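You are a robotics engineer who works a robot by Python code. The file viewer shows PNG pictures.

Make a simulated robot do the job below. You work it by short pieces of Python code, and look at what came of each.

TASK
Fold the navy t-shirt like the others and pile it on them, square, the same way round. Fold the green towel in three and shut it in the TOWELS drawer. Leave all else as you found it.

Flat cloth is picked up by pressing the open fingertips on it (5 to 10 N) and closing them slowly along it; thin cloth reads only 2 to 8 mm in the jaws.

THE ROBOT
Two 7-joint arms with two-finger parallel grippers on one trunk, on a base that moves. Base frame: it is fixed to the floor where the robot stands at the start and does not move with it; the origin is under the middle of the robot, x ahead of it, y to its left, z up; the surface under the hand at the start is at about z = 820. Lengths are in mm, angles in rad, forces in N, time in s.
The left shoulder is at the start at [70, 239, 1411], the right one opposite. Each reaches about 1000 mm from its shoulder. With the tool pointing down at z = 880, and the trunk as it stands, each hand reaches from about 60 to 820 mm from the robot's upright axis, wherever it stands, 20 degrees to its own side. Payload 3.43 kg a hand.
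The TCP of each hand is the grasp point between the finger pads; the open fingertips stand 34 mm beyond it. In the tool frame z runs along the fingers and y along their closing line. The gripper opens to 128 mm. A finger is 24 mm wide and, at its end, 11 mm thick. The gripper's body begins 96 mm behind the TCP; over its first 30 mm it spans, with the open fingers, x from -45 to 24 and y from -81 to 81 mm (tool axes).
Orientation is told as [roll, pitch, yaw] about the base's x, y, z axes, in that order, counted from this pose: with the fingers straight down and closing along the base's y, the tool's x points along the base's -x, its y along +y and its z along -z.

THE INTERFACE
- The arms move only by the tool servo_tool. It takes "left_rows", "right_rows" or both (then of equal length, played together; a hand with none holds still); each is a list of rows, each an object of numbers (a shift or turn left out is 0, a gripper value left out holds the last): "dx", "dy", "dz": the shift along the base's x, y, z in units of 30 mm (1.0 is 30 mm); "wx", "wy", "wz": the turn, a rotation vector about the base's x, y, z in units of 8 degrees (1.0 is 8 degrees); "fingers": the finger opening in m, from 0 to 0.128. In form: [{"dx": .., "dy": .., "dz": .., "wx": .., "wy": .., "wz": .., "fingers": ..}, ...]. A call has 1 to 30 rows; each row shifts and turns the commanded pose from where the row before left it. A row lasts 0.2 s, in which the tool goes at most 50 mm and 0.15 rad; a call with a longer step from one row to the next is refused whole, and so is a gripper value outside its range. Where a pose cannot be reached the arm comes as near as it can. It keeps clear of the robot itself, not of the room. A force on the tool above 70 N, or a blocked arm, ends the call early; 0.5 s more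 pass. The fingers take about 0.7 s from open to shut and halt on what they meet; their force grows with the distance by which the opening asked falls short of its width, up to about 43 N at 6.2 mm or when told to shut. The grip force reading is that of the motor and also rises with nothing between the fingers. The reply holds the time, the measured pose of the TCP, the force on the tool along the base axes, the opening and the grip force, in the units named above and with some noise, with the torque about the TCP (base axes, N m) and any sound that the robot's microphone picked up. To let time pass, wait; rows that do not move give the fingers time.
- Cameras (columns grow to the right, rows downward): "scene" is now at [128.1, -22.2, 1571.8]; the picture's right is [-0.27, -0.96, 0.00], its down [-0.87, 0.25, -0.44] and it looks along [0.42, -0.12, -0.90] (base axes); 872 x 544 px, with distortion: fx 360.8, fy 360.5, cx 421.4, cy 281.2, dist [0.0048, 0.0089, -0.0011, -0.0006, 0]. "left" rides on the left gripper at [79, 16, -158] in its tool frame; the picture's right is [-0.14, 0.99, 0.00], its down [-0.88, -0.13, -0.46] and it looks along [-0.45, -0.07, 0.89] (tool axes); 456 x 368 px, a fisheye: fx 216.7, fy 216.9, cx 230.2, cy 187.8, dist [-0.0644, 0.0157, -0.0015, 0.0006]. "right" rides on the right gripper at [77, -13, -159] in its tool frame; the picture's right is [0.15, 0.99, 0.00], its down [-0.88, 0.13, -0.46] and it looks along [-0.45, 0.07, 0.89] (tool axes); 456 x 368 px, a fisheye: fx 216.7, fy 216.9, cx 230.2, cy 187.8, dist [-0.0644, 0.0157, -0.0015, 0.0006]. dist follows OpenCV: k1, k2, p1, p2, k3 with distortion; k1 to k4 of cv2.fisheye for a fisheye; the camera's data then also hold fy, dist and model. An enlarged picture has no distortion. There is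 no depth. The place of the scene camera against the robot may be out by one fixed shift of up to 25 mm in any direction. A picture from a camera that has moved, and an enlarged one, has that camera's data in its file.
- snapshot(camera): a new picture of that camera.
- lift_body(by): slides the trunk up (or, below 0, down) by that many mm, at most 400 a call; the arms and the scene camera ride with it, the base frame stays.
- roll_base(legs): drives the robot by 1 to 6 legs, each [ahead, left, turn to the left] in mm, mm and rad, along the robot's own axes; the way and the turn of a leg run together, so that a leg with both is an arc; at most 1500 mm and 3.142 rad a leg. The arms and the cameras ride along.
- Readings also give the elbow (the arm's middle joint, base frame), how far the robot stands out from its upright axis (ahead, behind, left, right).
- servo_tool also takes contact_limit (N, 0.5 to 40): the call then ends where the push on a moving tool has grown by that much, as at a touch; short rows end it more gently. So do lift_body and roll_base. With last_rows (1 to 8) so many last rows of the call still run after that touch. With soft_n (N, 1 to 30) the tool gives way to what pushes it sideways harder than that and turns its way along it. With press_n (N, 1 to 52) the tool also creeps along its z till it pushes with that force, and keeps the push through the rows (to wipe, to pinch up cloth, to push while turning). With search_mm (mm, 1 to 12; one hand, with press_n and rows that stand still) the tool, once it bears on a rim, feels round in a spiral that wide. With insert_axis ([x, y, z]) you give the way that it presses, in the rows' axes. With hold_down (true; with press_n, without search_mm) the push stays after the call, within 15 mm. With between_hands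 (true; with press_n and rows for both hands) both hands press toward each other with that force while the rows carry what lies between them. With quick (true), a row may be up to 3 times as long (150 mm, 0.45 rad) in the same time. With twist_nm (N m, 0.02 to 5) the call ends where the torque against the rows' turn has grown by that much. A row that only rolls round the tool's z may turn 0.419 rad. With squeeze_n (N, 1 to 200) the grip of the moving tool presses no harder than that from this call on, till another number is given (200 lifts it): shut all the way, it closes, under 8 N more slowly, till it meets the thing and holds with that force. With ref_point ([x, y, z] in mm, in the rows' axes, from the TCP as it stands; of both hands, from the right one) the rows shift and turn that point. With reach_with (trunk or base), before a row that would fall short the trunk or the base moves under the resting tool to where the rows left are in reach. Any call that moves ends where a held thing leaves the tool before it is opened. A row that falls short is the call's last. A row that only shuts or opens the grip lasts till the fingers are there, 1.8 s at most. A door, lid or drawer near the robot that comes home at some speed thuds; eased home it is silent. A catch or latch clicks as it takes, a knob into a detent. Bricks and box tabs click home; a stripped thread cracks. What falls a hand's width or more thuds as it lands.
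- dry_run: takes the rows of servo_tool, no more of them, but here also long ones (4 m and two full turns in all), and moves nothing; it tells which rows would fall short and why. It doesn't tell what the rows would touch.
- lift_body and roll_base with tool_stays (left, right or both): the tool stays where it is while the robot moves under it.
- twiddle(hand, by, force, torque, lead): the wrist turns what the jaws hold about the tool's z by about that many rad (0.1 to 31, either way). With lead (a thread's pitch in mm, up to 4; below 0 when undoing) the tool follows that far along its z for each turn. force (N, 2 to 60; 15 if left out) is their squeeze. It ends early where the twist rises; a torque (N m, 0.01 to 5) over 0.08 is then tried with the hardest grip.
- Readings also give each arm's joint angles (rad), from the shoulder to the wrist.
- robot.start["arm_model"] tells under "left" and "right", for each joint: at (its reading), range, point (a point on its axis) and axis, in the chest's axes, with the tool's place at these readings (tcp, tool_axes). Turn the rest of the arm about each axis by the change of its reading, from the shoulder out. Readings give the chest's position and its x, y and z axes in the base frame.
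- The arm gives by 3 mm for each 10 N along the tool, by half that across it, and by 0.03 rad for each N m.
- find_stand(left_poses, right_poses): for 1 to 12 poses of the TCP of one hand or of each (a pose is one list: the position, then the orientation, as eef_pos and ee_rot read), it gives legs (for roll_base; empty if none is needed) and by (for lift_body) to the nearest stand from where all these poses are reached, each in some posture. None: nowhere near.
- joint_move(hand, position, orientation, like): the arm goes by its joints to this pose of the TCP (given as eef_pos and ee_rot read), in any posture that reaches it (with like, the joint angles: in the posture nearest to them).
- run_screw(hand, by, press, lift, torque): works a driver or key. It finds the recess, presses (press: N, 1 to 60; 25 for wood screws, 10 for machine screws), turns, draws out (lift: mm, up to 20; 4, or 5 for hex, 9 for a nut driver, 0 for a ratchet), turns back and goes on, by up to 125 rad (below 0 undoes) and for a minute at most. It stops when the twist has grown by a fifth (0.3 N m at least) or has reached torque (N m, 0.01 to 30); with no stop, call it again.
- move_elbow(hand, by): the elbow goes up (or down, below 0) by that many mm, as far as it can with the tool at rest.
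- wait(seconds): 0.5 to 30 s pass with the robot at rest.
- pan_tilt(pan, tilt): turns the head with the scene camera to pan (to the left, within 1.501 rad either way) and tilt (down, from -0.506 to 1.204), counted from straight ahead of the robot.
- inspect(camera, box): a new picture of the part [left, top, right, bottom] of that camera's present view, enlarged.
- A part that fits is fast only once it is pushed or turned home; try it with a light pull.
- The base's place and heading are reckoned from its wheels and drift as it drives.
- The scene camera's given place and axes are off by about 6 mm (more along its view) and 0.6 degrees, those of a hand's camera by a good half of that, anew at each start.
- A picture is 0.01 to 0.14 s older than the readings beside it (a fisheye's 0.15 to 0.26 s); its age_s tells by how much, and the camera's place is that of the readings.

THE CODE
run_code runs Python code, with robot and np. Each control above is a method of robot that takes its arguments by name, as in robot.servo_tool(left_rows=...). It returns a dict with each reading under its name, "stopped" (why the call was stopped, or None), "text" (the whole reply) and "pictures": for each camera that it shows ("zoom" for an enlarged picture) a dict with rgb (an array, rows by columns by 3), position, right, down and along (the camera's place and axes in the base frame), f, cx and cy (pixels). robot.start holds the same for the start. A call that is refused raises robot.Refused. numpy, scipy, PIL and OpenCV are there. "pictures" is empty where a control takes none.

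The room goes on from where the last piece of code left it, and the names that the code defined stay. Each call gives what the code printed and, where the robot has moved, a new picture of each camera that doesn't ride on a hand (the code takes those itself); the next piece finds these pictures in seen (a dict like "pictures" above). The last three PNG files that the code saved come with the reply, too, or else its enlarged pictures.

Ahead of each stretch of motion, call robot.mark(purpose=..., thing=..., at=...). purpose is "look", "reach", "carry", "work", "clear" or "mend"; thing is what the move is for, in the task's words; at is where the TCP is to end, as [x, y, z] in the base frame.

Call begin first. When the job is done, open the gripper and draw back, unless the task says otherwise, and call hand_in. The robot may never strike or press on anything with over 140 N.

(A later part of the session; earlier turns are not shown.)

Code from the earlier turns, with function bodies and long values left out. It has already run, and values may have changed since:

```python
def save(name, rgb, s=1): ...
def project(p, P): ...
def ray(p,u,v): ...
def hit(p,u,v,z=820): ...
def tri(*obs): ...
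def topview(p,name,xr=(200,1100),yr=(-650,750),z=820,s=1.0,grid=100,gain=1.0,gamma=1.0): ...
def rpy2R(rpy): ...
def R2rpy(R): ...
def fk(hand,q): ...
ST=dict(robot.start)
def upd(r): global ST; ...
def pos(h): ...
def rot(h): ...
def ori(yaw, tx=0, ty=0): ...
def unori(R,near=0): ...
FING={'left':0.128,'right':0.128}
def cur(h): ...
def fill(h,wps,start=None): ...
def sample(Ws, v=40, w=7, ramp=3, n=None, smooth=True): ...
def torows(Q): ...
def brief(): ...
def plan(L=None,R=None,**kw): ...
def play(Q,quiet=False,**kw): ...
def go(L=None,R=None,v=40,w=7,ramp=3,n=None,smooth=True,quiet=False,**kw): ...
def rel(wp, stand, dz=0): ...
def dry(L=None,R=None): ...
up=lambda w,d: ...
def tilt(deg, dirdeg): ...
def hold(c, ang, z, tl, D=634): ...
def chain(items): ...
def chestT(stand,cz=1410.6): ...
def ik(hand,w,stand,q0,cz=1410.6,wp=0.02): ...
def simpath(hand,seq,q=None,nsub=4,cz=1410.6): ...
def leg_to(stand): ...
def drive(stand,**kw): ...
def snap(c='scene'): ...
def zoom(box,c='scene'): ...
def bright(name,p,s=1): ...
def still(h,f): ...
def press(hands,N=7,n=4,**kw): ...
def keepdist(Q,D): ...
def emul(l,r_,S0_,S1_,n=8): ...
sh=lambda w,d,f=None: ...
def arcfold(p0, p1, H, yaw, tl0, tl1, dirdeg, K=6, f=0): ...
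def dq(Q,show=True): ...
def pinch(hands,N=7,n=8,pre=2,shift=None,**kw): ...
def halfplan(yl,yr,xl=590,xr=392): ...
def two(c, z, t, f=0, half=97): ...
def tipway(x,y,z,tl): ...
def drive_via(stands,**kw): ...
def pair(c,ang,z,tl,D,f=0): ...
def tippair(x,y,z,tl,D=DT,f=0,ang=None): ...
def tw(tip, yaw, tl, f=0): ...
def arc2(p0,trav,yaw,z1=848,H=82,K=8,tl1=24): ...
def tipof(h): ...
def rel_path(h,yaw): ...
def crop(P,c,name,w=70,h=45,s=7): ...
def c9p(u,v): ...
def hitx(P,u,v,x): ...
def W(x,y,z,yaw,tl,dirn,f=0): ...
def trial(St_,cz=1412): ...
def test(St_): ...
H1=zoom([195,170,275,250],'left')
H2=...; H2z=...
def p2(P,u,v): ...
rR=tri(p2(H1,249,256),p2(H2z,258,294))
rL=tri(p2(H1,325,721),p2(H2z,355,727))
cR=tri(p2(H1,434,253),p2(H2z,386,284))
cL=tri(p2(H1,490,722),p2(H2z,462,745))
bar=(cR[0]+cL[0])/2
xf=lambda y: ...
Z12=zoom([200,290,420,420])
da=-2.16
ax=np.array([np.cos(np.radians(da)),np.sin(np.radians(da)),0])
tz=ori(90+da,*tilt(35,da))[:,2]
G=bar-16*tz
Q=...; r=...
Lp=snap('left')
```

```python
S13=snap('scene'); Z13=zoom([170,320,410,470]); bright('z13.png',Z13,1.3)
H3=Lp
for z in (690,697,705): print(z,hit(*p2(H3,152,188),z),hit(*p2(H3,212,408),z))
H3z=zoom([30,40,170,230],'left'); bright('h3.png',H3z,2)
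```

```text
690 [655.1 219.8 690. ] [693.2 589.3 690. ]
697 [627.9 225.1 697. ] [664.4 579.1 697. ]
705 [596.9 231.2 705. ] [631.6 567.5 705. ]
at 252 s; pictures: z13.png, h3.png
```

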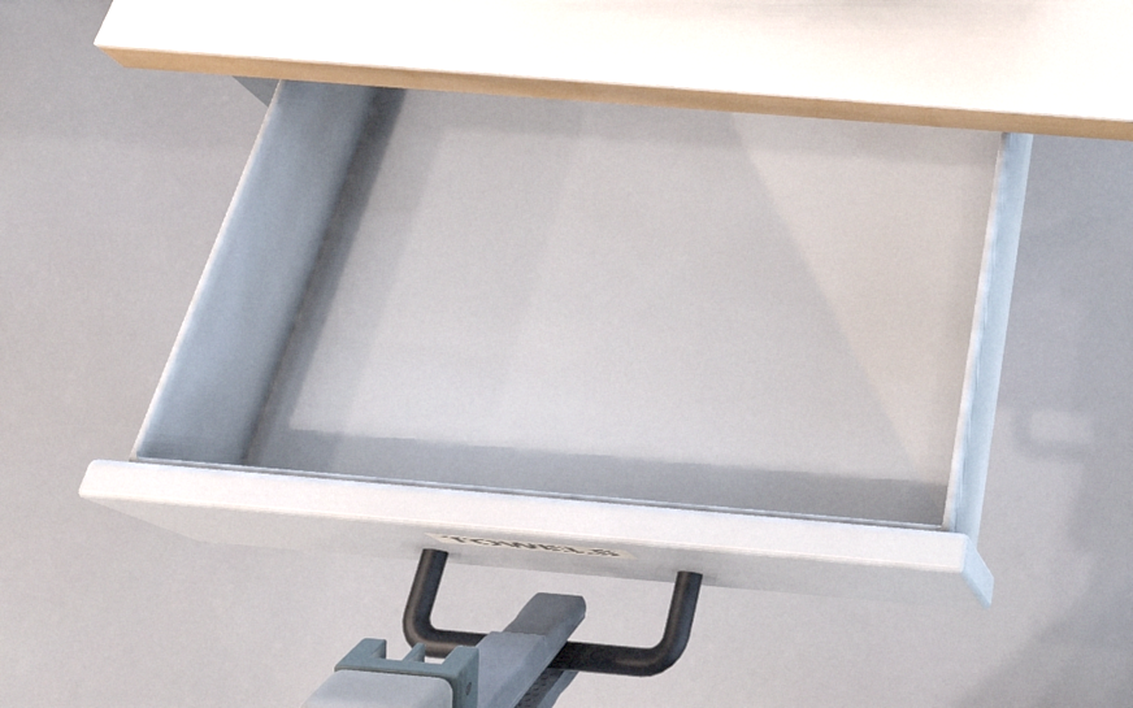

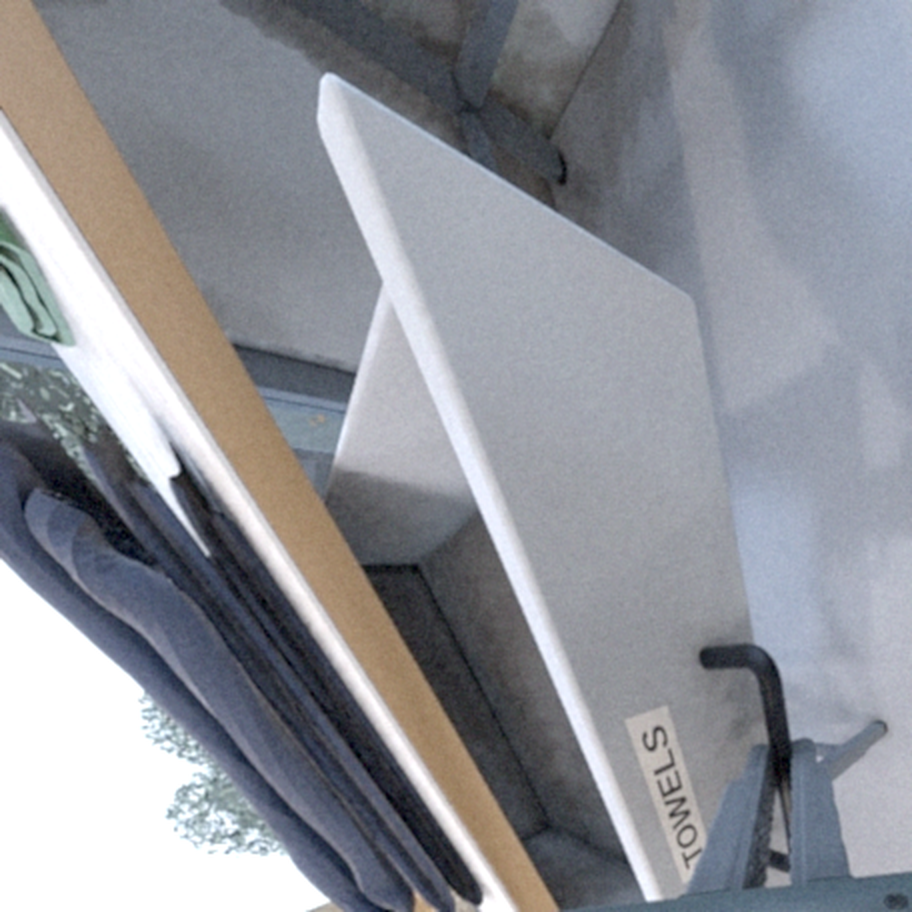

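```python
def z13(u,v): return (Z13,(u+0.5)/1.3-0.5,(v+0.5)/1.3-0.5)
print('front top corners',hit(*z13(80,492),791),hit(*z13(963,570),791),hit(*z13(92,461),791),hit(*z13(965,534),791))
print('inner rim',hit(*z13(137,457),782),hit(*z13(944,526),782),hit(*z13(284,82),782),hit(*z13(1000,133),782))
for z in (690,697,705): print('floor left line',z,hit(*z13(243,463),z),hit(*z13(378,88),z))
c=cur('left'); c[6]=0
w=c.copy(); w[:3]-=100*ax
Q=plan([list(w)],None,v=12,ramp=2)
if dq(Q):
    robot.mark(purpose="work",thing="TOWELS drawer",at=[float(round(v)) for v in w[:3]])
    r=play(Q,soft_n=8,contact_limit=14)
```

```text
front top corners [148.3 609.2 791. ] [136.2 217.3 791. ] [161.4 609.1 791. ] [150.6 218.1 791. ]
inner rim [165.7 595.2 782. ] [154.9 228.9 782. ] [348.4 590.1 782. ] [339.3 224.2 782. ]
floor left line 690 [182.4 596.  690. ] [385.3 590.2 690. ]
floor left line 697 [181.2 592.3 697. ] [382.4 586.5 697. ]
floor left line 705 [179.7 588.  705. ] [379.1 582.2 705. ]
11 every row is in reach
left [ 13.5 422.3 732.7  88.2  -1.7 -35.4] grip 11.7 42.8 F [3.0, -1.7, 0.2] elbow [-298.0, 617.0, 1146.0] q [-0.611, 0.819, -0.744, 1.934, -0.696, -0.639, 2.923]
right [271.  -39.1 969.7 -89.9  -0.2  -8. ] grip 35.5 0.1 F [1.9, 0.9, 0.0] elbow [319.0, -359.0, 1275.0] q [1.152, 0.817, -1.89, 2.447, -2.375, 1.47, 0.347]
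t 256.6 base [-121.1, 103.6, 0.177] out [440.0, 300.0, 630.0, 610.0] chest z 1412.4 stopped None
at 257 s; pictures: scene
```

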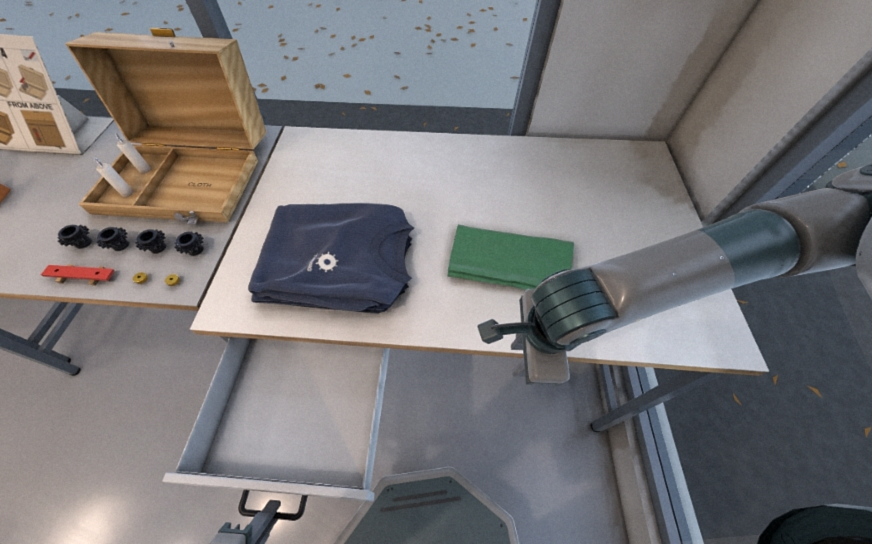

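```python
Rp=snap('right'); S14=snap('scene')
topview(Rp,'tr.png',xr=(400,750),yr=(-300,150),z=834,s=2,grid=50,gain=1.3,gamma=0.7)
Z14=zoom([430,205,590,305]); bright('z14.png',Z14,1)
topview(Z14,'ts.png',xr=(400,750),yr=(-300,150),z=834,s=2,grid=50,gain=1.3,gamma=0.7);
```

```text
at 257 s; pictures: tr.png, z14.png, ts.png
```

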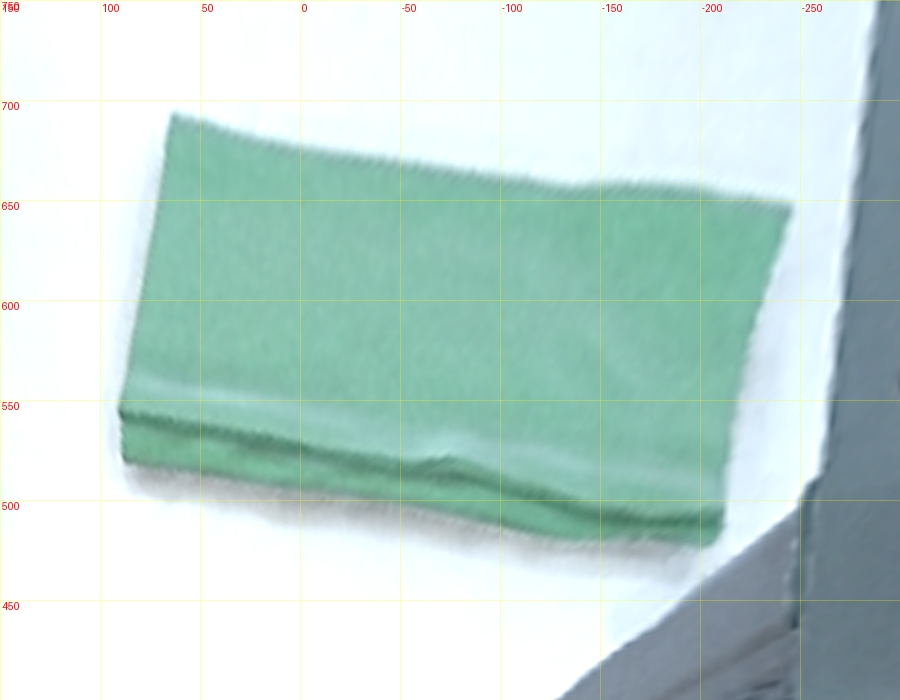

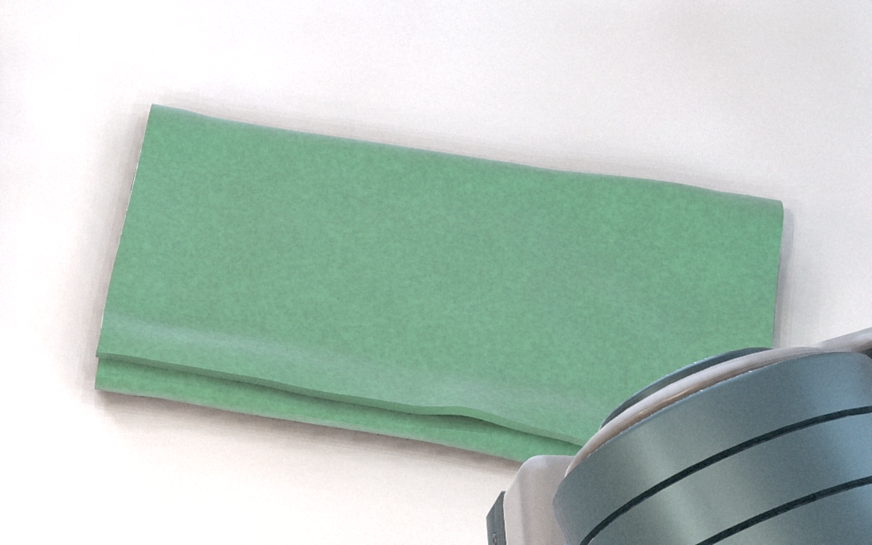

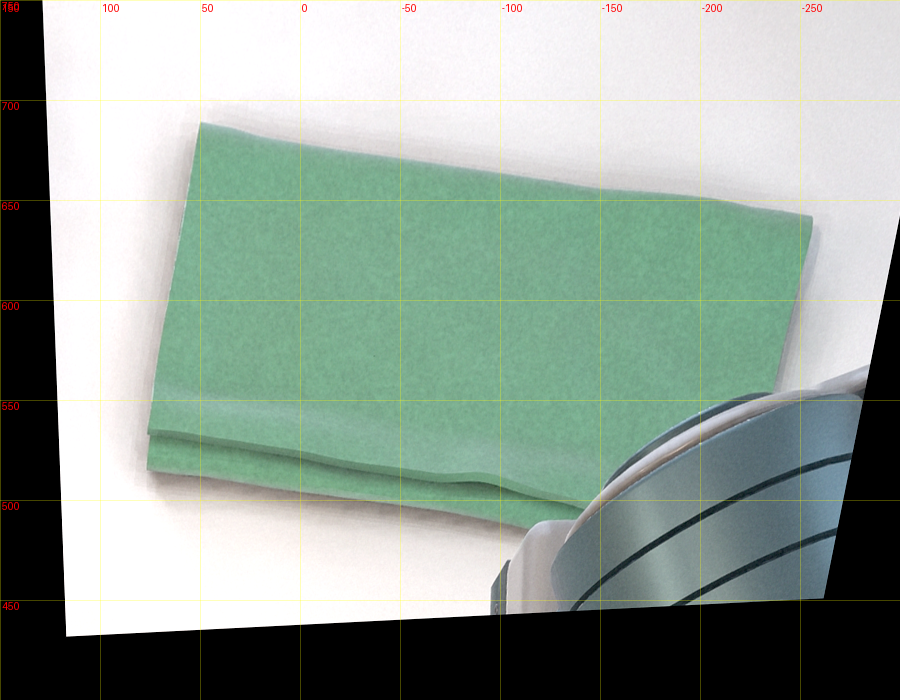

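```python
ad=-8.5; yl=81.5; yr=-98.5
cl=cur('left'); cr=cur('right'); tz=rot('left')[:,2]
a0=cl.copy(); a0[6]=30
hl=tw([543,53,866],yl,6,56); hr=tw([509,-178,866],yr,6,56)
L=[list(sh(list(a0),-45*tz,32)) if False else [*(a0[:3]-42*tz),*a0[3:6],32], [30,405,845,86,*tilt(28,da),40],[200,310,880,84,*tilt(20,da),50],[345,190,945,82,*tilt(12,ad),56],[490,80,945,yl,*tilt(7,ad),56],hl]
R=[list(cr),list(cr),[320,-70,968,-92,*tilt(8,-2),44],[400,-120,962,-95,*tilt(7,-5),52],[475,-165,940,yr,*tilt(6,ad),56],hr]
Q=plan(L,R,v=42,w=6,ramp=3)
for h in Q:
    q=Q[h].copy(); q0=q[0].copy()
    if h=='left': q0[6]=30; q[1:4,6]=np.maximum(q[1:4,6],30)
    Q[h]=np.vstack([q[:1],q0,q[1:]])
print(np.round(Q['left']))
ok=dq(Q)
```

```text
[[ 14. 422. 733.  88.  -2. -35.   0.]
 [ 14. 422. 733.  88.  -2. -35.  30.]
 [  6. 423. 740.  88.  -2. -35.  30.]
 [ -7. 423. 756.  88.  -2. -35.  30.]
 [ -8. 422. 786.  88.  -2. -35.  35.]
 [ 10. 414. 823.  87.  -1. -31.  38.]
 [ 38. 401. 849.  86.  -1. -27.  41.]
 [ 74. 383. 859.  85.  -1. -25.  44.]
 [110. 364. 865.  85.  -1. -24.  46.]
 [146. 343. 870.  85.  -1. -22.  48.]
 [182. 322. 876.  84.  -1. -21.  49.]
 [215. 299. 885.  84.  -1. -19.  51.]
 [246. 275. 901.  83.  -1. -17.  52.]
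 [274. 251. 919.  83.  -1. -16.  54.]
 [303. 225. 935.  82.  -2. -14.  55.]
 [334. 199. 944.  82.  -2. -12.  56.]
 [366. 173. 945.  82.  -2. -11.  56.]
 [399. 147. 945.  82.  -2. -10.  56.]
 [431. 121. 945.  82.  -1.  -9.  56.]
 [465.  96. 945.  82.  -1.  -8.  56.]
 [500.  74. 943.  82.  -1.  -7.  56.]
 [521.  63. 923.  82.  -1.  -6.  56.]
 [533.  56. 908.  82.  -1.  -6.  56.]
 [539.  54. 900.  82.  -1.  -6.  56.]]
23 every row is in reach
at 257 s; pictures: scene
```

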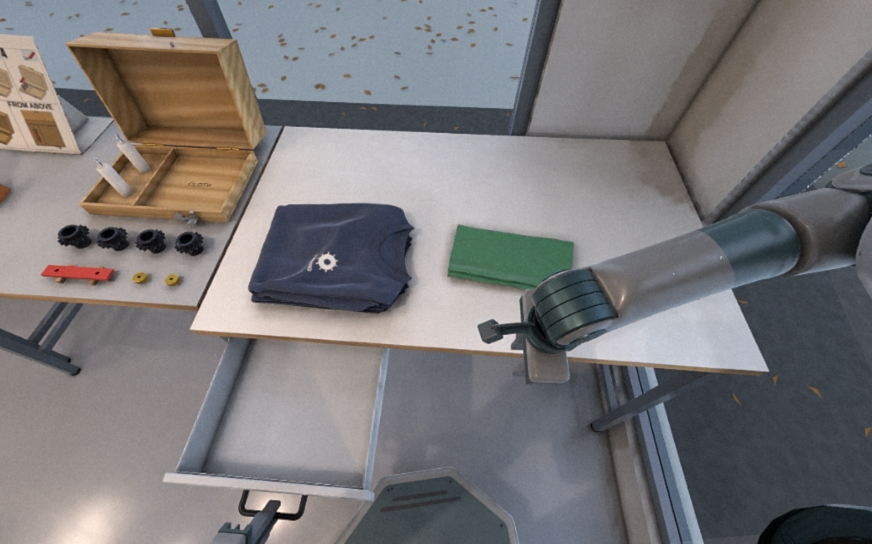

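```python
robot.mark(purpose="reach",thing="green towel",at=[540,53,865])
play(Q)
Lp=snap('left'); Rp=snap('right')
bright('l.png',Lp,2)
a=topview(Lp,'tl.png',xr=(430,730),yr=(-100,150),z=830,s=3,grid=25,gain=1.3,gamma=0.7)
b=topview(Rp,'tr.png',xr=(400,700),yr=(-290,-40),z=830,s=3,grid=25,gain=1.3,gamma=0.7)
```

```text
left [538.2  53.5 900.6  80.8  -0.2  -5.7] grip 55.7 0.0 F [-1.1, 0.5, 1.1] elbow [262.0, 283.0, 1179.0] q [0.935, -0.23, -1.178, 0.857, 0.693, -1.445, 2.225]
right [ 505.8 -178.8  898.9  -98.4   -0.7   -5.7] grip 55.5 0.0 F [2.0, 0.7, 0.3] elbow [299.0, -402.0, 1312.0] q [1.229, 0.948, -1.848, 1.684, -1.979, 1.016, -0.351]
t 263.7 base [-121.1, 103.6, 0.177] out [700.0, 300.0, 310.0, 650.0] chest z 1411.8 stopped None
at 264 s; pictures: scene, l.png, tl.png, tr.png
```

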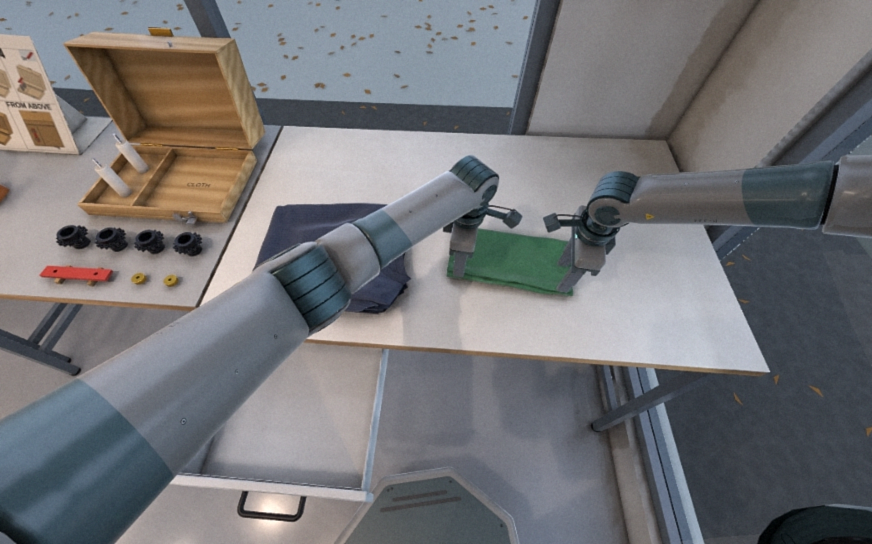

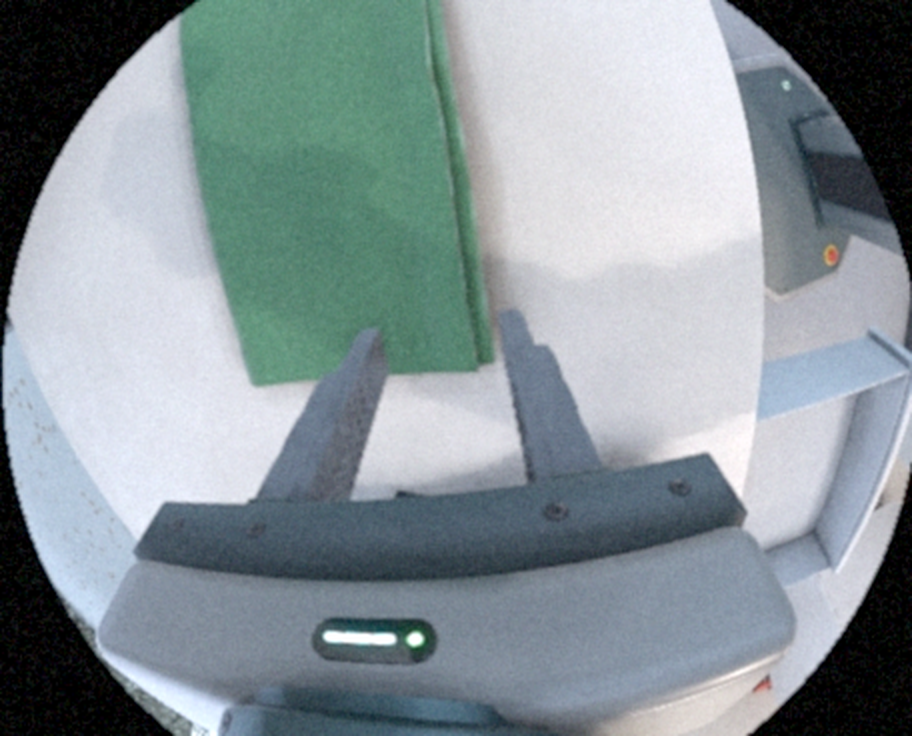

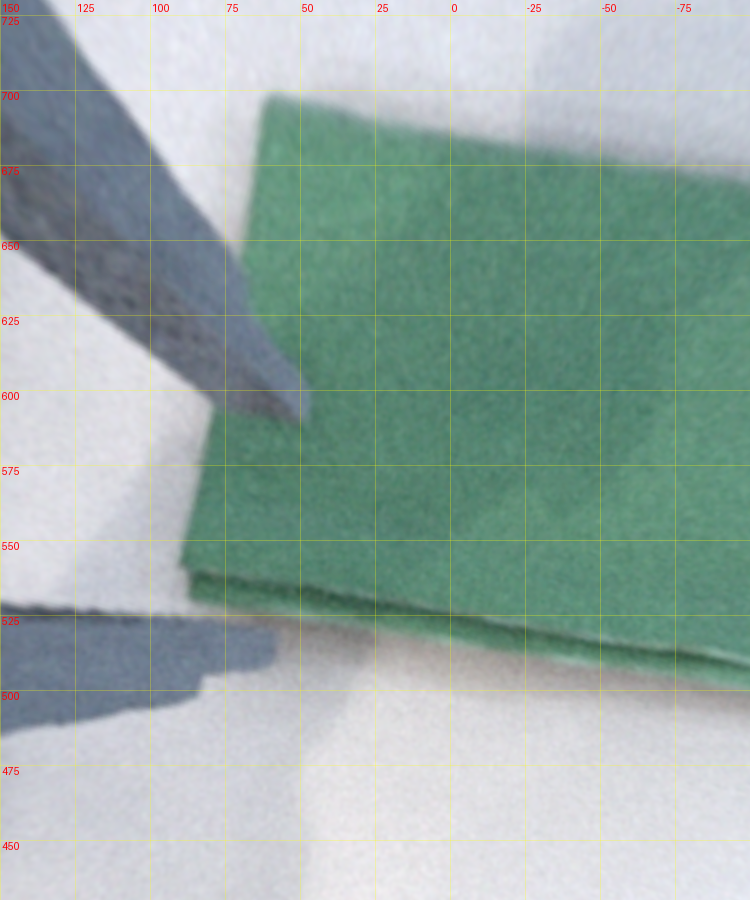

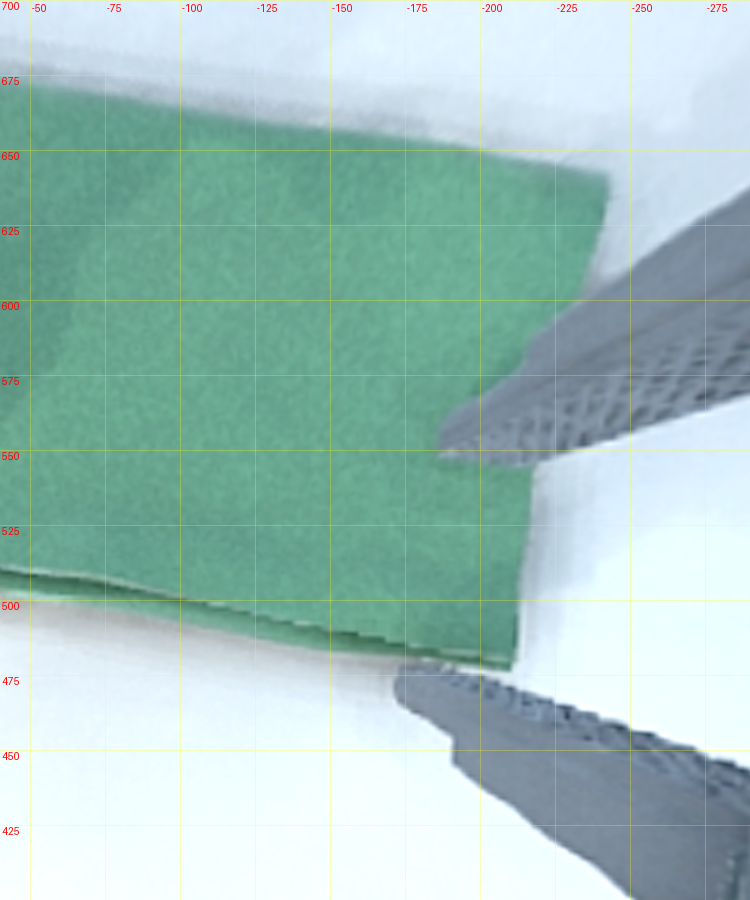

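```python
go(L=[tw([547.7,53.6,836],yl,6,56)],R=[tw([502.7,-176.4,836],yr,6,56)],v=14,ramp=1)
r=press(['left','right'],N=6,n=4)
for h in ('left','right'):
    R_=rot(h); t=tipof(h); s=np.sign(R_[0,1])
    print(h,'far tip',t+s*R_[:,1]*28,'near tip in/out',t-s*R_[:,1]*28,t-s*R_[:,1]*39)
Lp=snap('left'); Rp=snap('right')
bright('l.png',zoom([160,100,290,230],'left'),2); bright('r.png',zoom([165,100,295,230],'right'),2)
```

```text
left [544.3  54.  869.8  81.8  -1.   -6.1] grip 55.7 0.0 F [-1.4, 0.3, 0.7] elbow [257.0, 268.0, 1176.0] q [0.92, -0.267, -1.169, 0.728, 0.679, -1.346, 2.183]
right [ 499.  -176.   869.9  -98.5   -0.7   -6.1] grip 55.5 0.1 F [2.4, 0.9, 0.7] elbow [299.0, -396.0, 1295.0] q [1.176, 0.925, -1.852, 1.653, -2.025, 0.97, -0.325]
t 265.1 base [-121.1, 103.6, 0.177] out [710.0, 300.0, 310.0, 650.0] chest z 1411.8 stopped None
[]
left [544.6  53.9 866.4  81.8  -1.   -6.1] grip 55.7 0.1 F [-1.6, 0.0, 1.2] elbow [256.0, 265.0, 1177.0] q [0.918, -0.272, -1.169, 0.709, 0.677, -1.333, 2.178]
right [ 499.8 -176.2  862.9  -98.5   -0.7   -6.1] grip 55.5 0.1 F [1.6, 0.9, 1.9] elbow [299.0, -393.0, 1291.0] q [1.164, 0.916, -1.85, 1.635, -2.028, 0.96, -0.328]
t 266.3 base [-121.1, 103.6, 0.177] out [710.0, 300.0, 310.0, 640.0] chest z 1411.8 stopped None
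left far tip [575.7  49.4 835.6] near tip in/out [520.6  57.3 829.6] [509.8  58.8 828.4]
right far tip [ 530.9 -180.8  832.1] near tip in/out [ 475.9 -172.5  826.1] [ 465.1 -170.9  824.9]
at 266 s; pictures: scene, l.png, r.png
```

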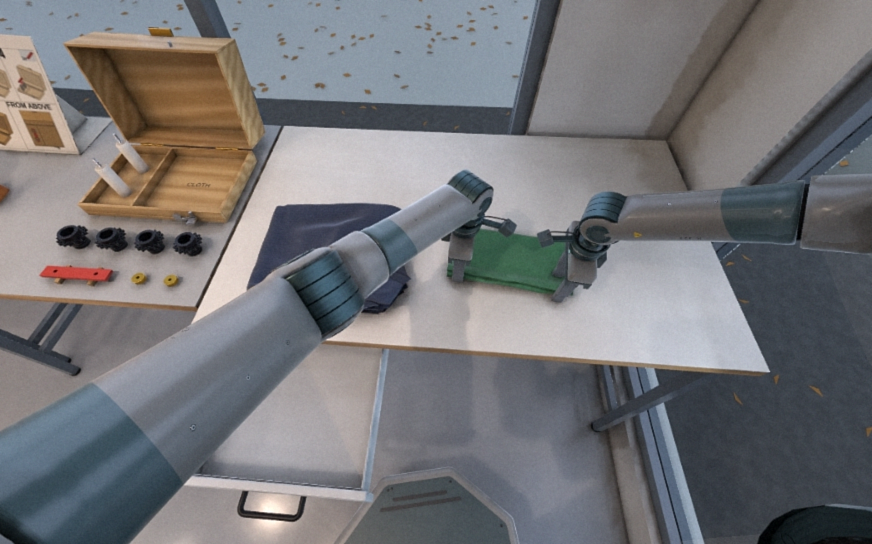

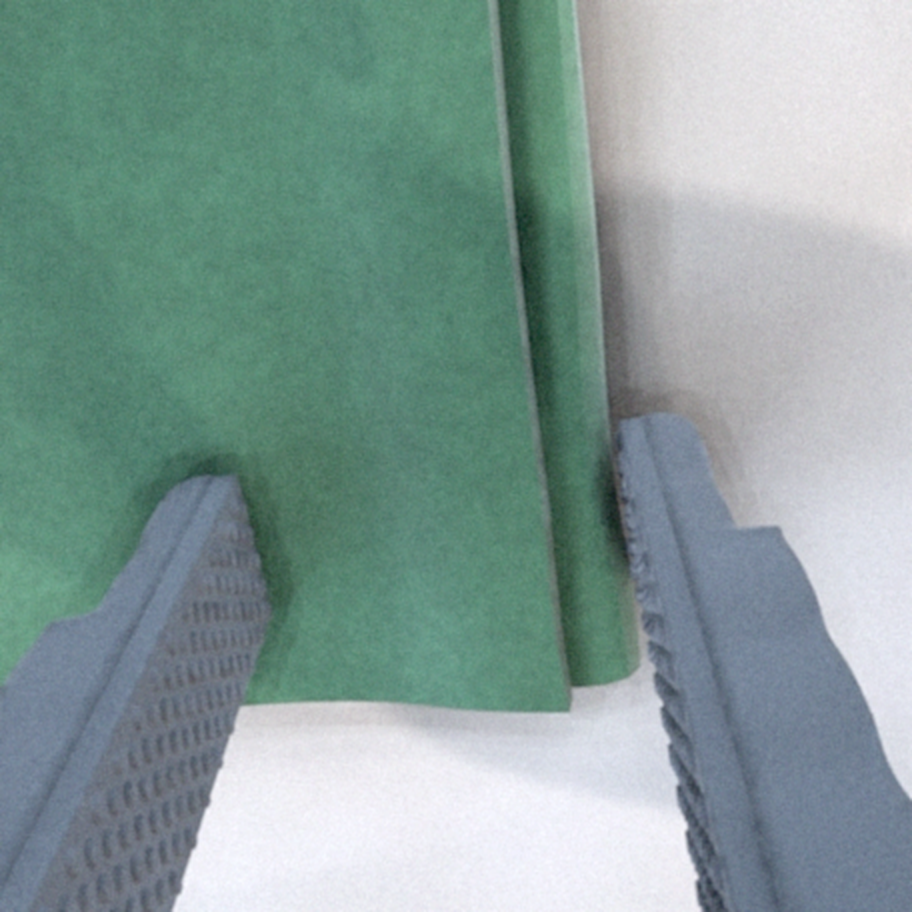

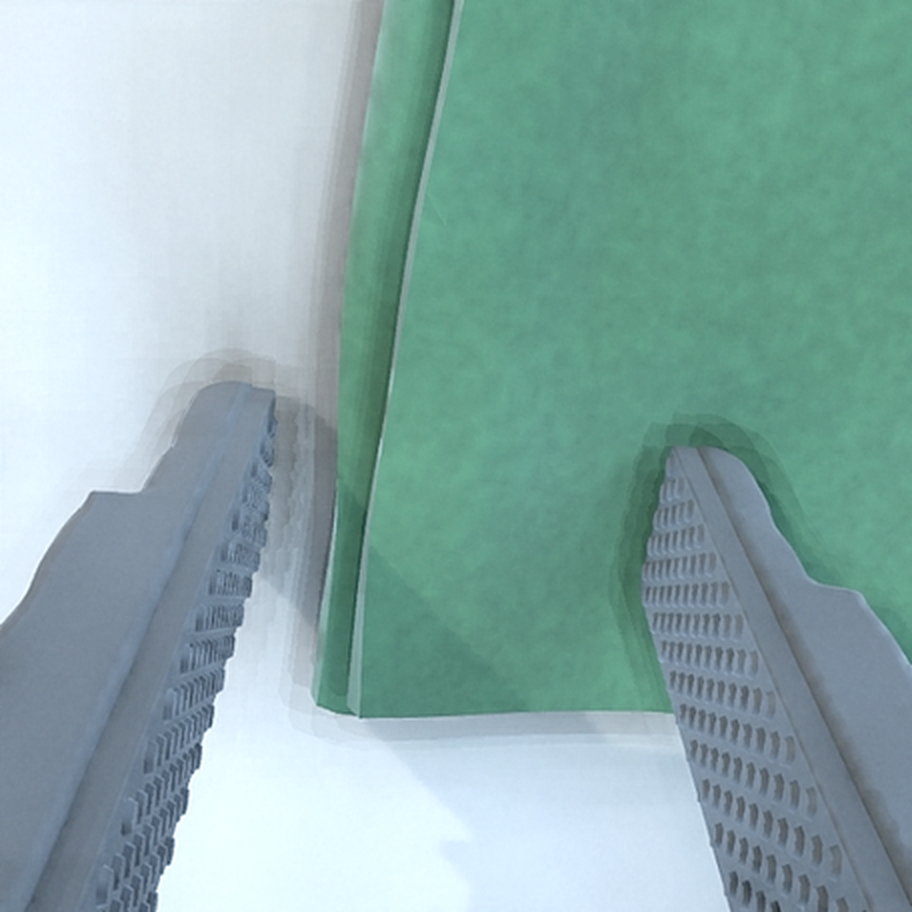

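```python
def rowsfor(h,dt,n=10,pre=3,travel=19):
    t=np.array(tilt(dt,ad))/8/2; far=np.array([np.cos(np.radians(ad)),np.sin(np.radians(ad))])
    s=far*travel/30/7
    rows=[dict(dx=float(-far[0]*0.02*dt/2),dz=-0.02*dt/2,wx=float(t[0]),wy=float(t[1]),fingers=0.056)]*2+[still(h,0.056)]*pre
    for k in range(n):
        m=1 if k<7 else 0
        rows.append(dict(dx=float(s[0]*m),dy=float(s[1]*m),dz=0,fingers=float(0.056*(1-(k+1)/n))))
    return rows+[still(h,0)]
r=upd(robot.servo_tool(left_rows=rowsfor('left',2),right_rows=rowsfor('right',1),press_n=6))
FING['left']=FING['right']=0.
print([l for l in r['text'].split('\n') if l.split(':')[0] not in r]); brief()
bright('l.png',zoom([160,100,290,230],'left'),2); bright('r.png',zoom([165,100,295,230],'right'),2)
Z15=zoom([430,205,600,311]); bright('z15.png',Z15,1)
```

```text
[]
left [562.5  50.4 865.3  81.6  -1.1  -7.7] grip 8.6 32.9 F [-1.8, -0.3, 5.0] elbow [260.0, 243.0, 1191.0] q [0.946, -0.328, -1.154, 0.569, 0.67, -1.253, 2.122]
right [ 518.1 -178.1  861.2  -98.6   -0.9   -7.3] grip 8.8 42.8 F [0.6, 0.7, 6.0] elbow [304.0, -387.0, 1288.0] q [1.162, 0.897, -1.84, 1.58, -2.023, 0.944, -0.358]
t 269.8 base [-121.1, 103.6, 0.177] out [720.0, 300.0, 310.0, 640.0] chest z 1411.8 stopped None
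at 270 s; pictures: scene, l.png, r.png, z15.png
```

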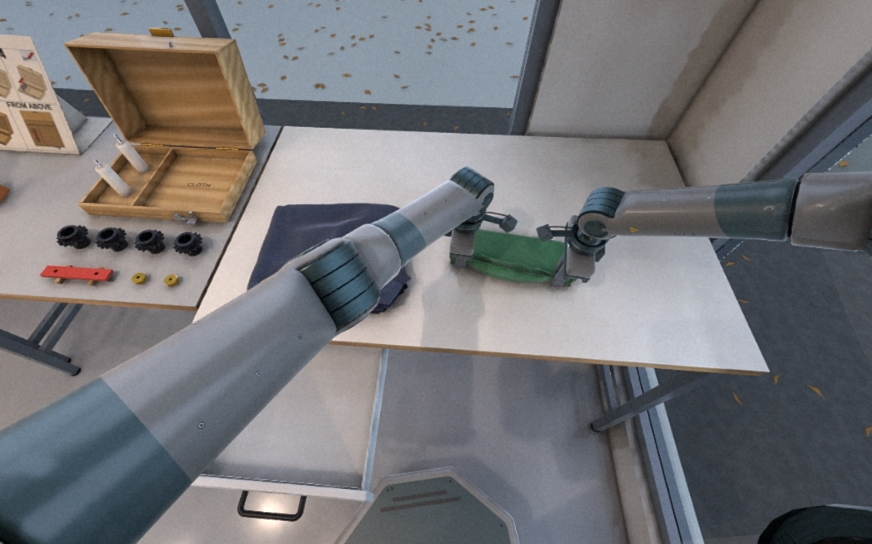

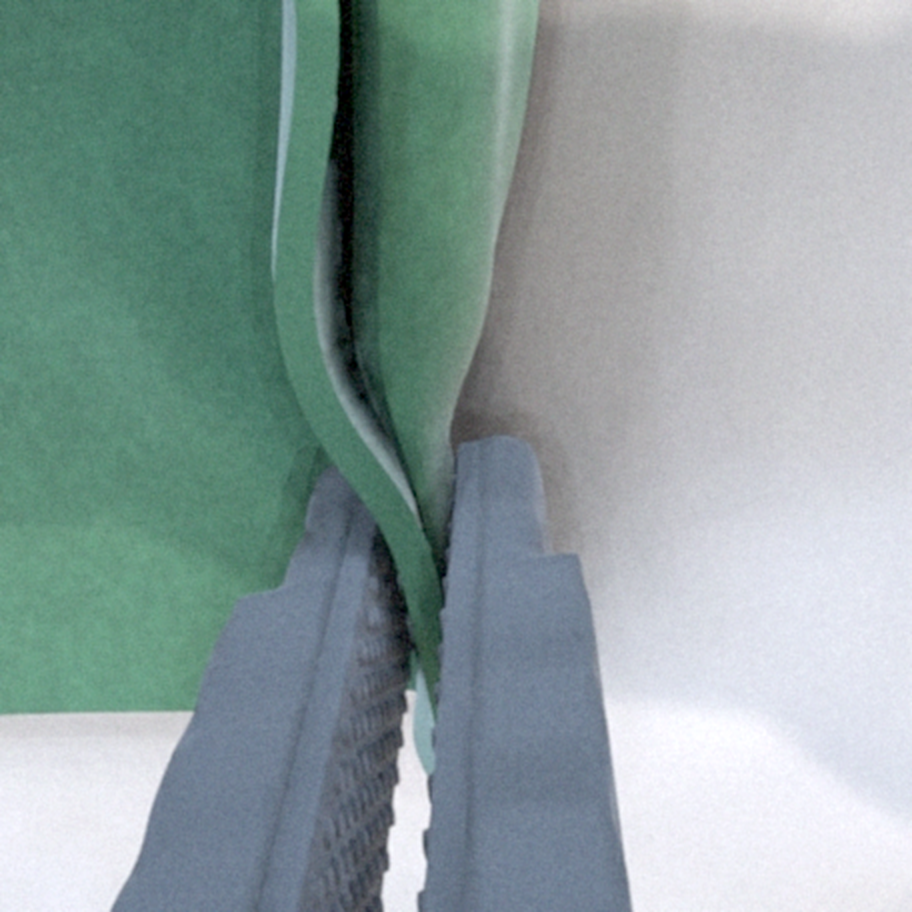

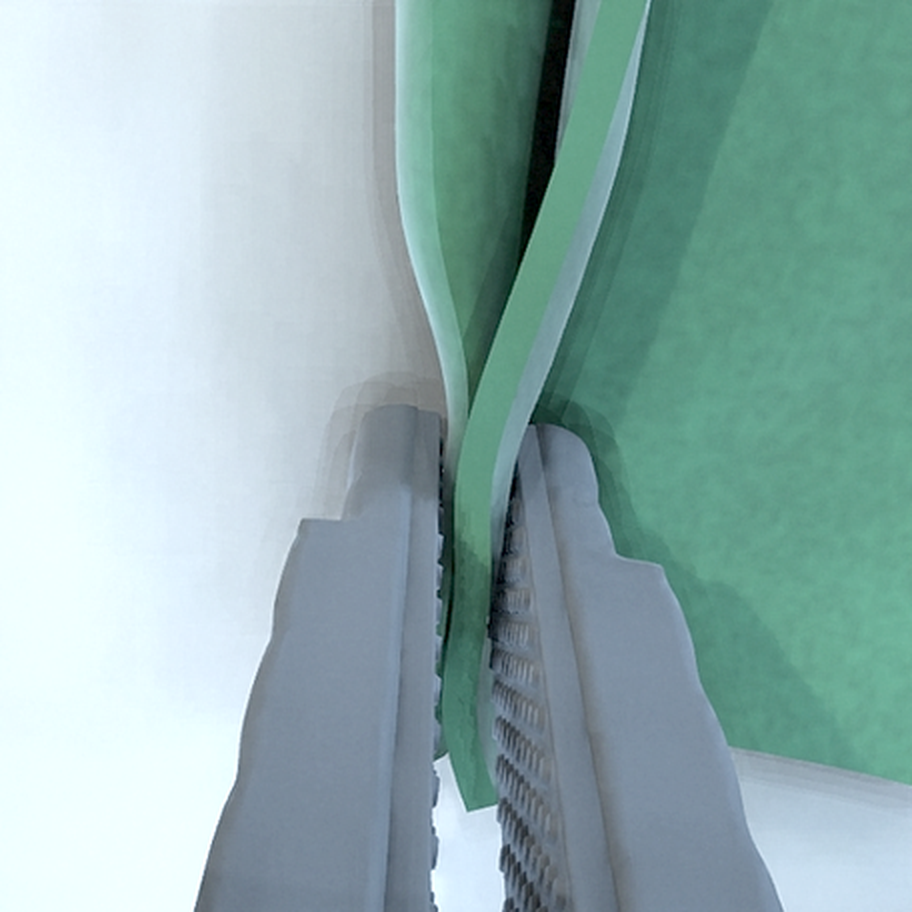

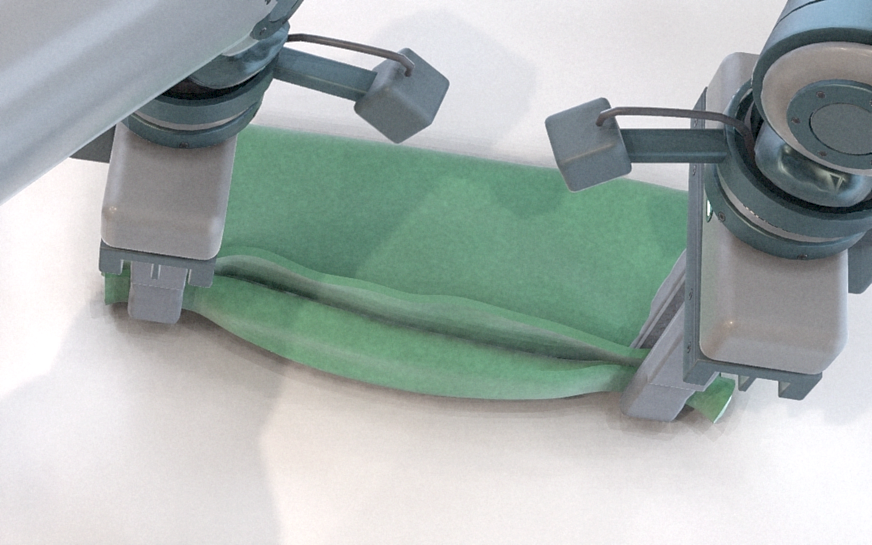

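```python
tl_,tr_=tipof('left'),tipof('right'); DW=np.linalg.norm((tl_-tr_)[:2]); print(tl_,tr_,DW)
def tp(x,y,z,ang,tl,f=0,dy=0):
    u=np.array([np.cos(np.radians(ang)),np.sin(np.radians(ang)),0]); t=tilt(tl,ang-90); out=[]
    for s,yw in ((1,ang+dy),(-1,ang-180+dy)):
        p_=np.array([x,y,z])+s*u*DW/2-34*ori(yw,*t)[:,2]; out.append([*p_,yw,t[0],t[1],f])
    return out
cy=lambda x: 411+(323-x)*0.0377+2.5
A=[tp(545,-64,872,79,8,dy=2.4),tp(520,-60,935,79.5,8,dy=2),tp(470,-48,968,80.5,7,dy=1.5)]
B=[tp(400,-15,968,82,5,dy=1),tp(340,130,962,85,6,dy=0.5),tp(308,330,950,87.5,8),tp(305,cy(305),925,87.84,10)]
C=[tp(312,cy(312),850,87.84,14),tp(300,cy(300),812,87.84,17),tp(262,cy(262),785,87.84,18),tp(222,cy(222),748,87.84,17),tp(195,cy(195),714,87.84,15)]
D_=[tp(190,cy(190),715,87.84,14,22),tp(150,cy(150),716,87.84,10,22),tp(150,cy(150),830,87.84,8,30)]
allw=A+B+C+D_
dq(plan([w[0] for w in allw],[w[1] for w in allw],v=30))
Q=plan([w[0] for w in A],[w[1] for w in A],v=22,w=5,ramp=3)
if dq(Q):
    robot.mark(purpose="carry",thing="green towel",at=[186,535,747])
    play(Q)
    Lp=snap('left'); Rp=snap('right'); bright('l.png',Lp,2); bright('r.png',Rp,2)
```

```text
[567.1  49.7 831.6] [ 522.4 -178.6  827.5] 232.6646341254723
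41 every row is in reach
12 every row is in reach
left [ 484.5   68.3 1000.4   82.1   -1.3   -7. ] grip 8.5 32.7 F [-1.5, -0.1, 0.2] elbow [259.0, 345.0, 1166.0] q [0.916, -0.086, -1.114, 1.382, 0.7, -1.765, 2.435]
right [ 447.2 -162.9  999.6  -98.3   -1.4   -6.9] grip 8.6 43.3 F [2.2, 1.1, -0.3] elbow [272.0, -439.0, 1354.0] q [1.344, 1.075, -1.801, 2.047, -2.009, 1.229, -0.178]
t 273.0 base [-121.1, 103.6, 0.177] out [650.0, 300.0, 300.0, 680.0] chest z 1412.8 stopped None
at 273 s; pictures: scene, l.png, r.png
```

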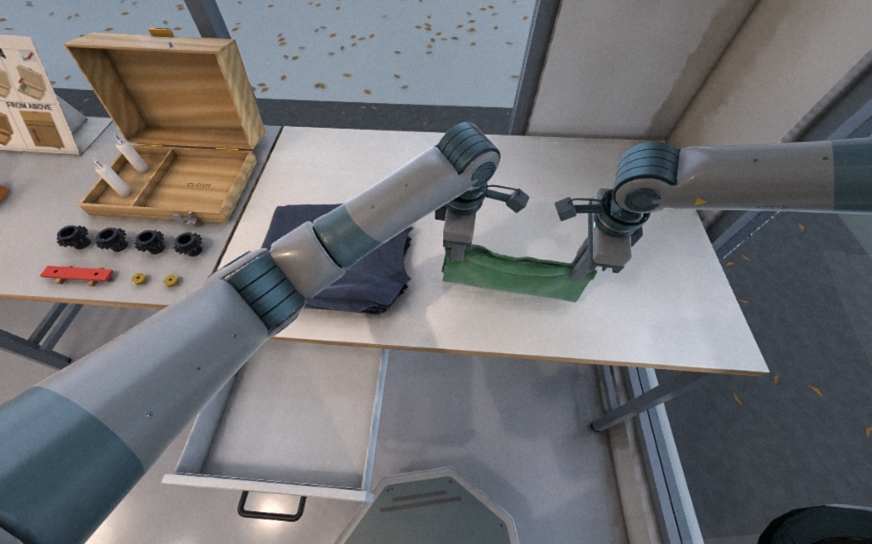

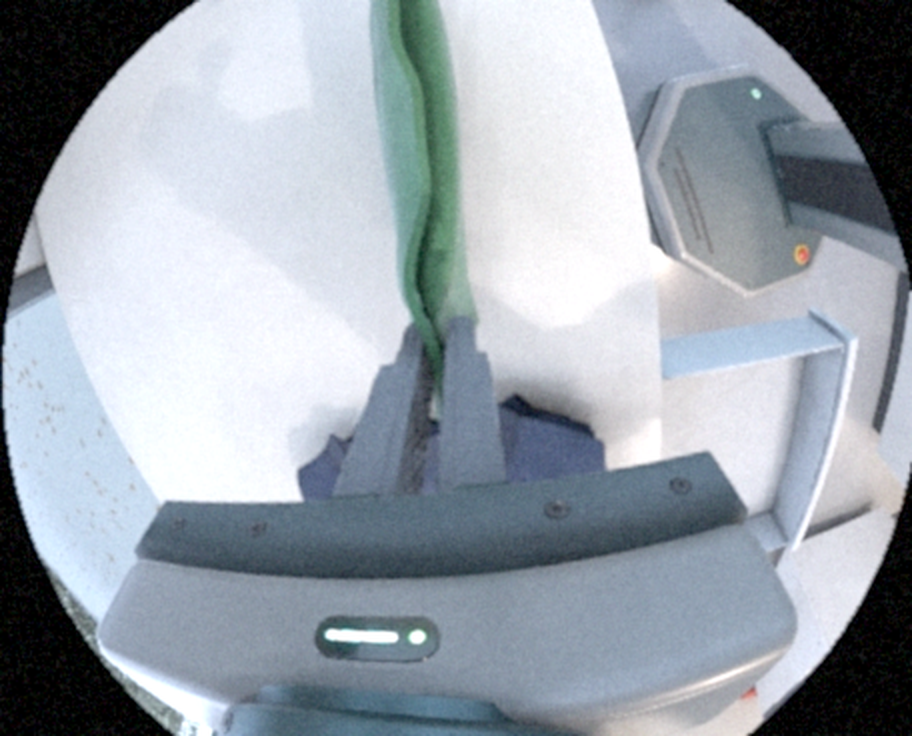

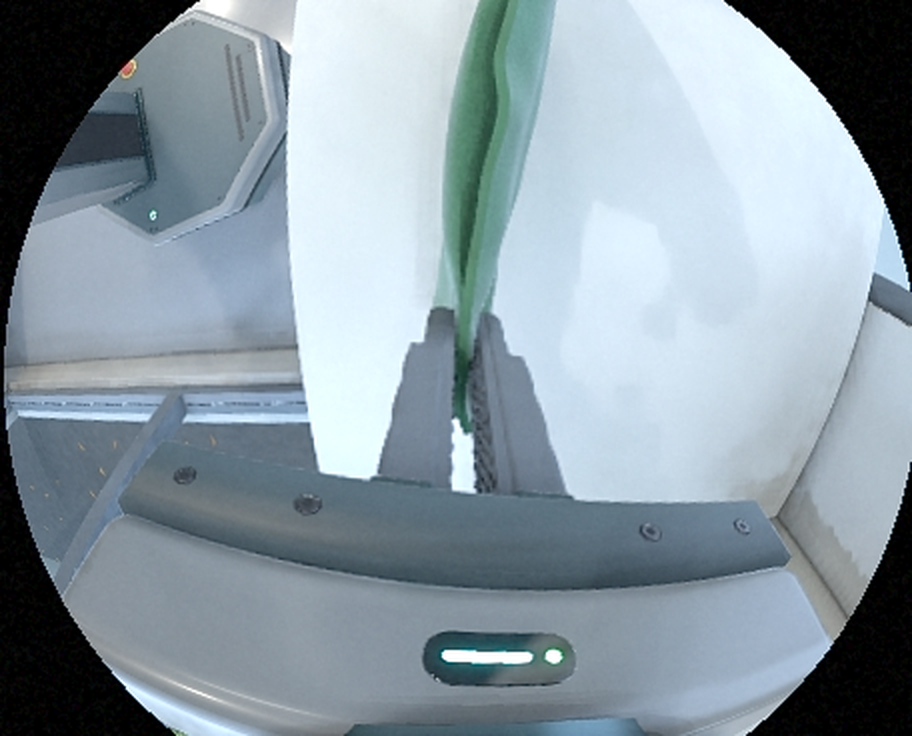

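```python
print([np.round(hit(seen['scene'],u,v,830)) for u,v in [(385,313),(408,290),(300,311)]])
B=[tp(385,-22,968,82.5,5,dy=1),tp(328,120,960,85.5,5,dy=0.5),tp(305,320,948,87.5,8),tp(303,cy(303),925,87.84,10)]
Q=plan([w[0] for w in B],[w[1] for w in B],v=32,w=5,ramp=4)
print(np.ptp(np.linalg.norm(Q['left'][:,:3]-Q['right'][:,:3],axis=1)))
if dq(Q):
    play(Q)
    Lp=snap('left'); Rp=snap('right'); bright('l.png',Lp,2); bright('r.png',Rp,2)
```

```text
[array([409., 220., 830.]), array([475., 170., 830.]), array([405., 420., 830.])]
1.9436857897629807
22 every row is in reach
left [301.4 530.4 958.4  88.1  -0.5 -10.1] grip 8.3 32.5 F [-1.2, -0.6, 0.3] elbow [-20.0, 723.0, 1210.9] q [0.503, 1.031, -0.862, 2.084, 0.916, -1.424, 2.239]
right [293.  299.  958.5 -91.8  -0.2  -9.6] grip 8.6 42.9 F [1.9, 0.9, 0.2] elbow [368.0, -16.0, 1239.0] q [1.168, -0.014, -1.772, 1.772, -2.159, 1.552, 0.49]
t 279.4 base [-121.1, 103.6, 0.177] out [540.0, 300.0, 680.0, 300.0] chest z 1412.3 stopped None
at 279 s; pictures: scene, l.png, r.png
```

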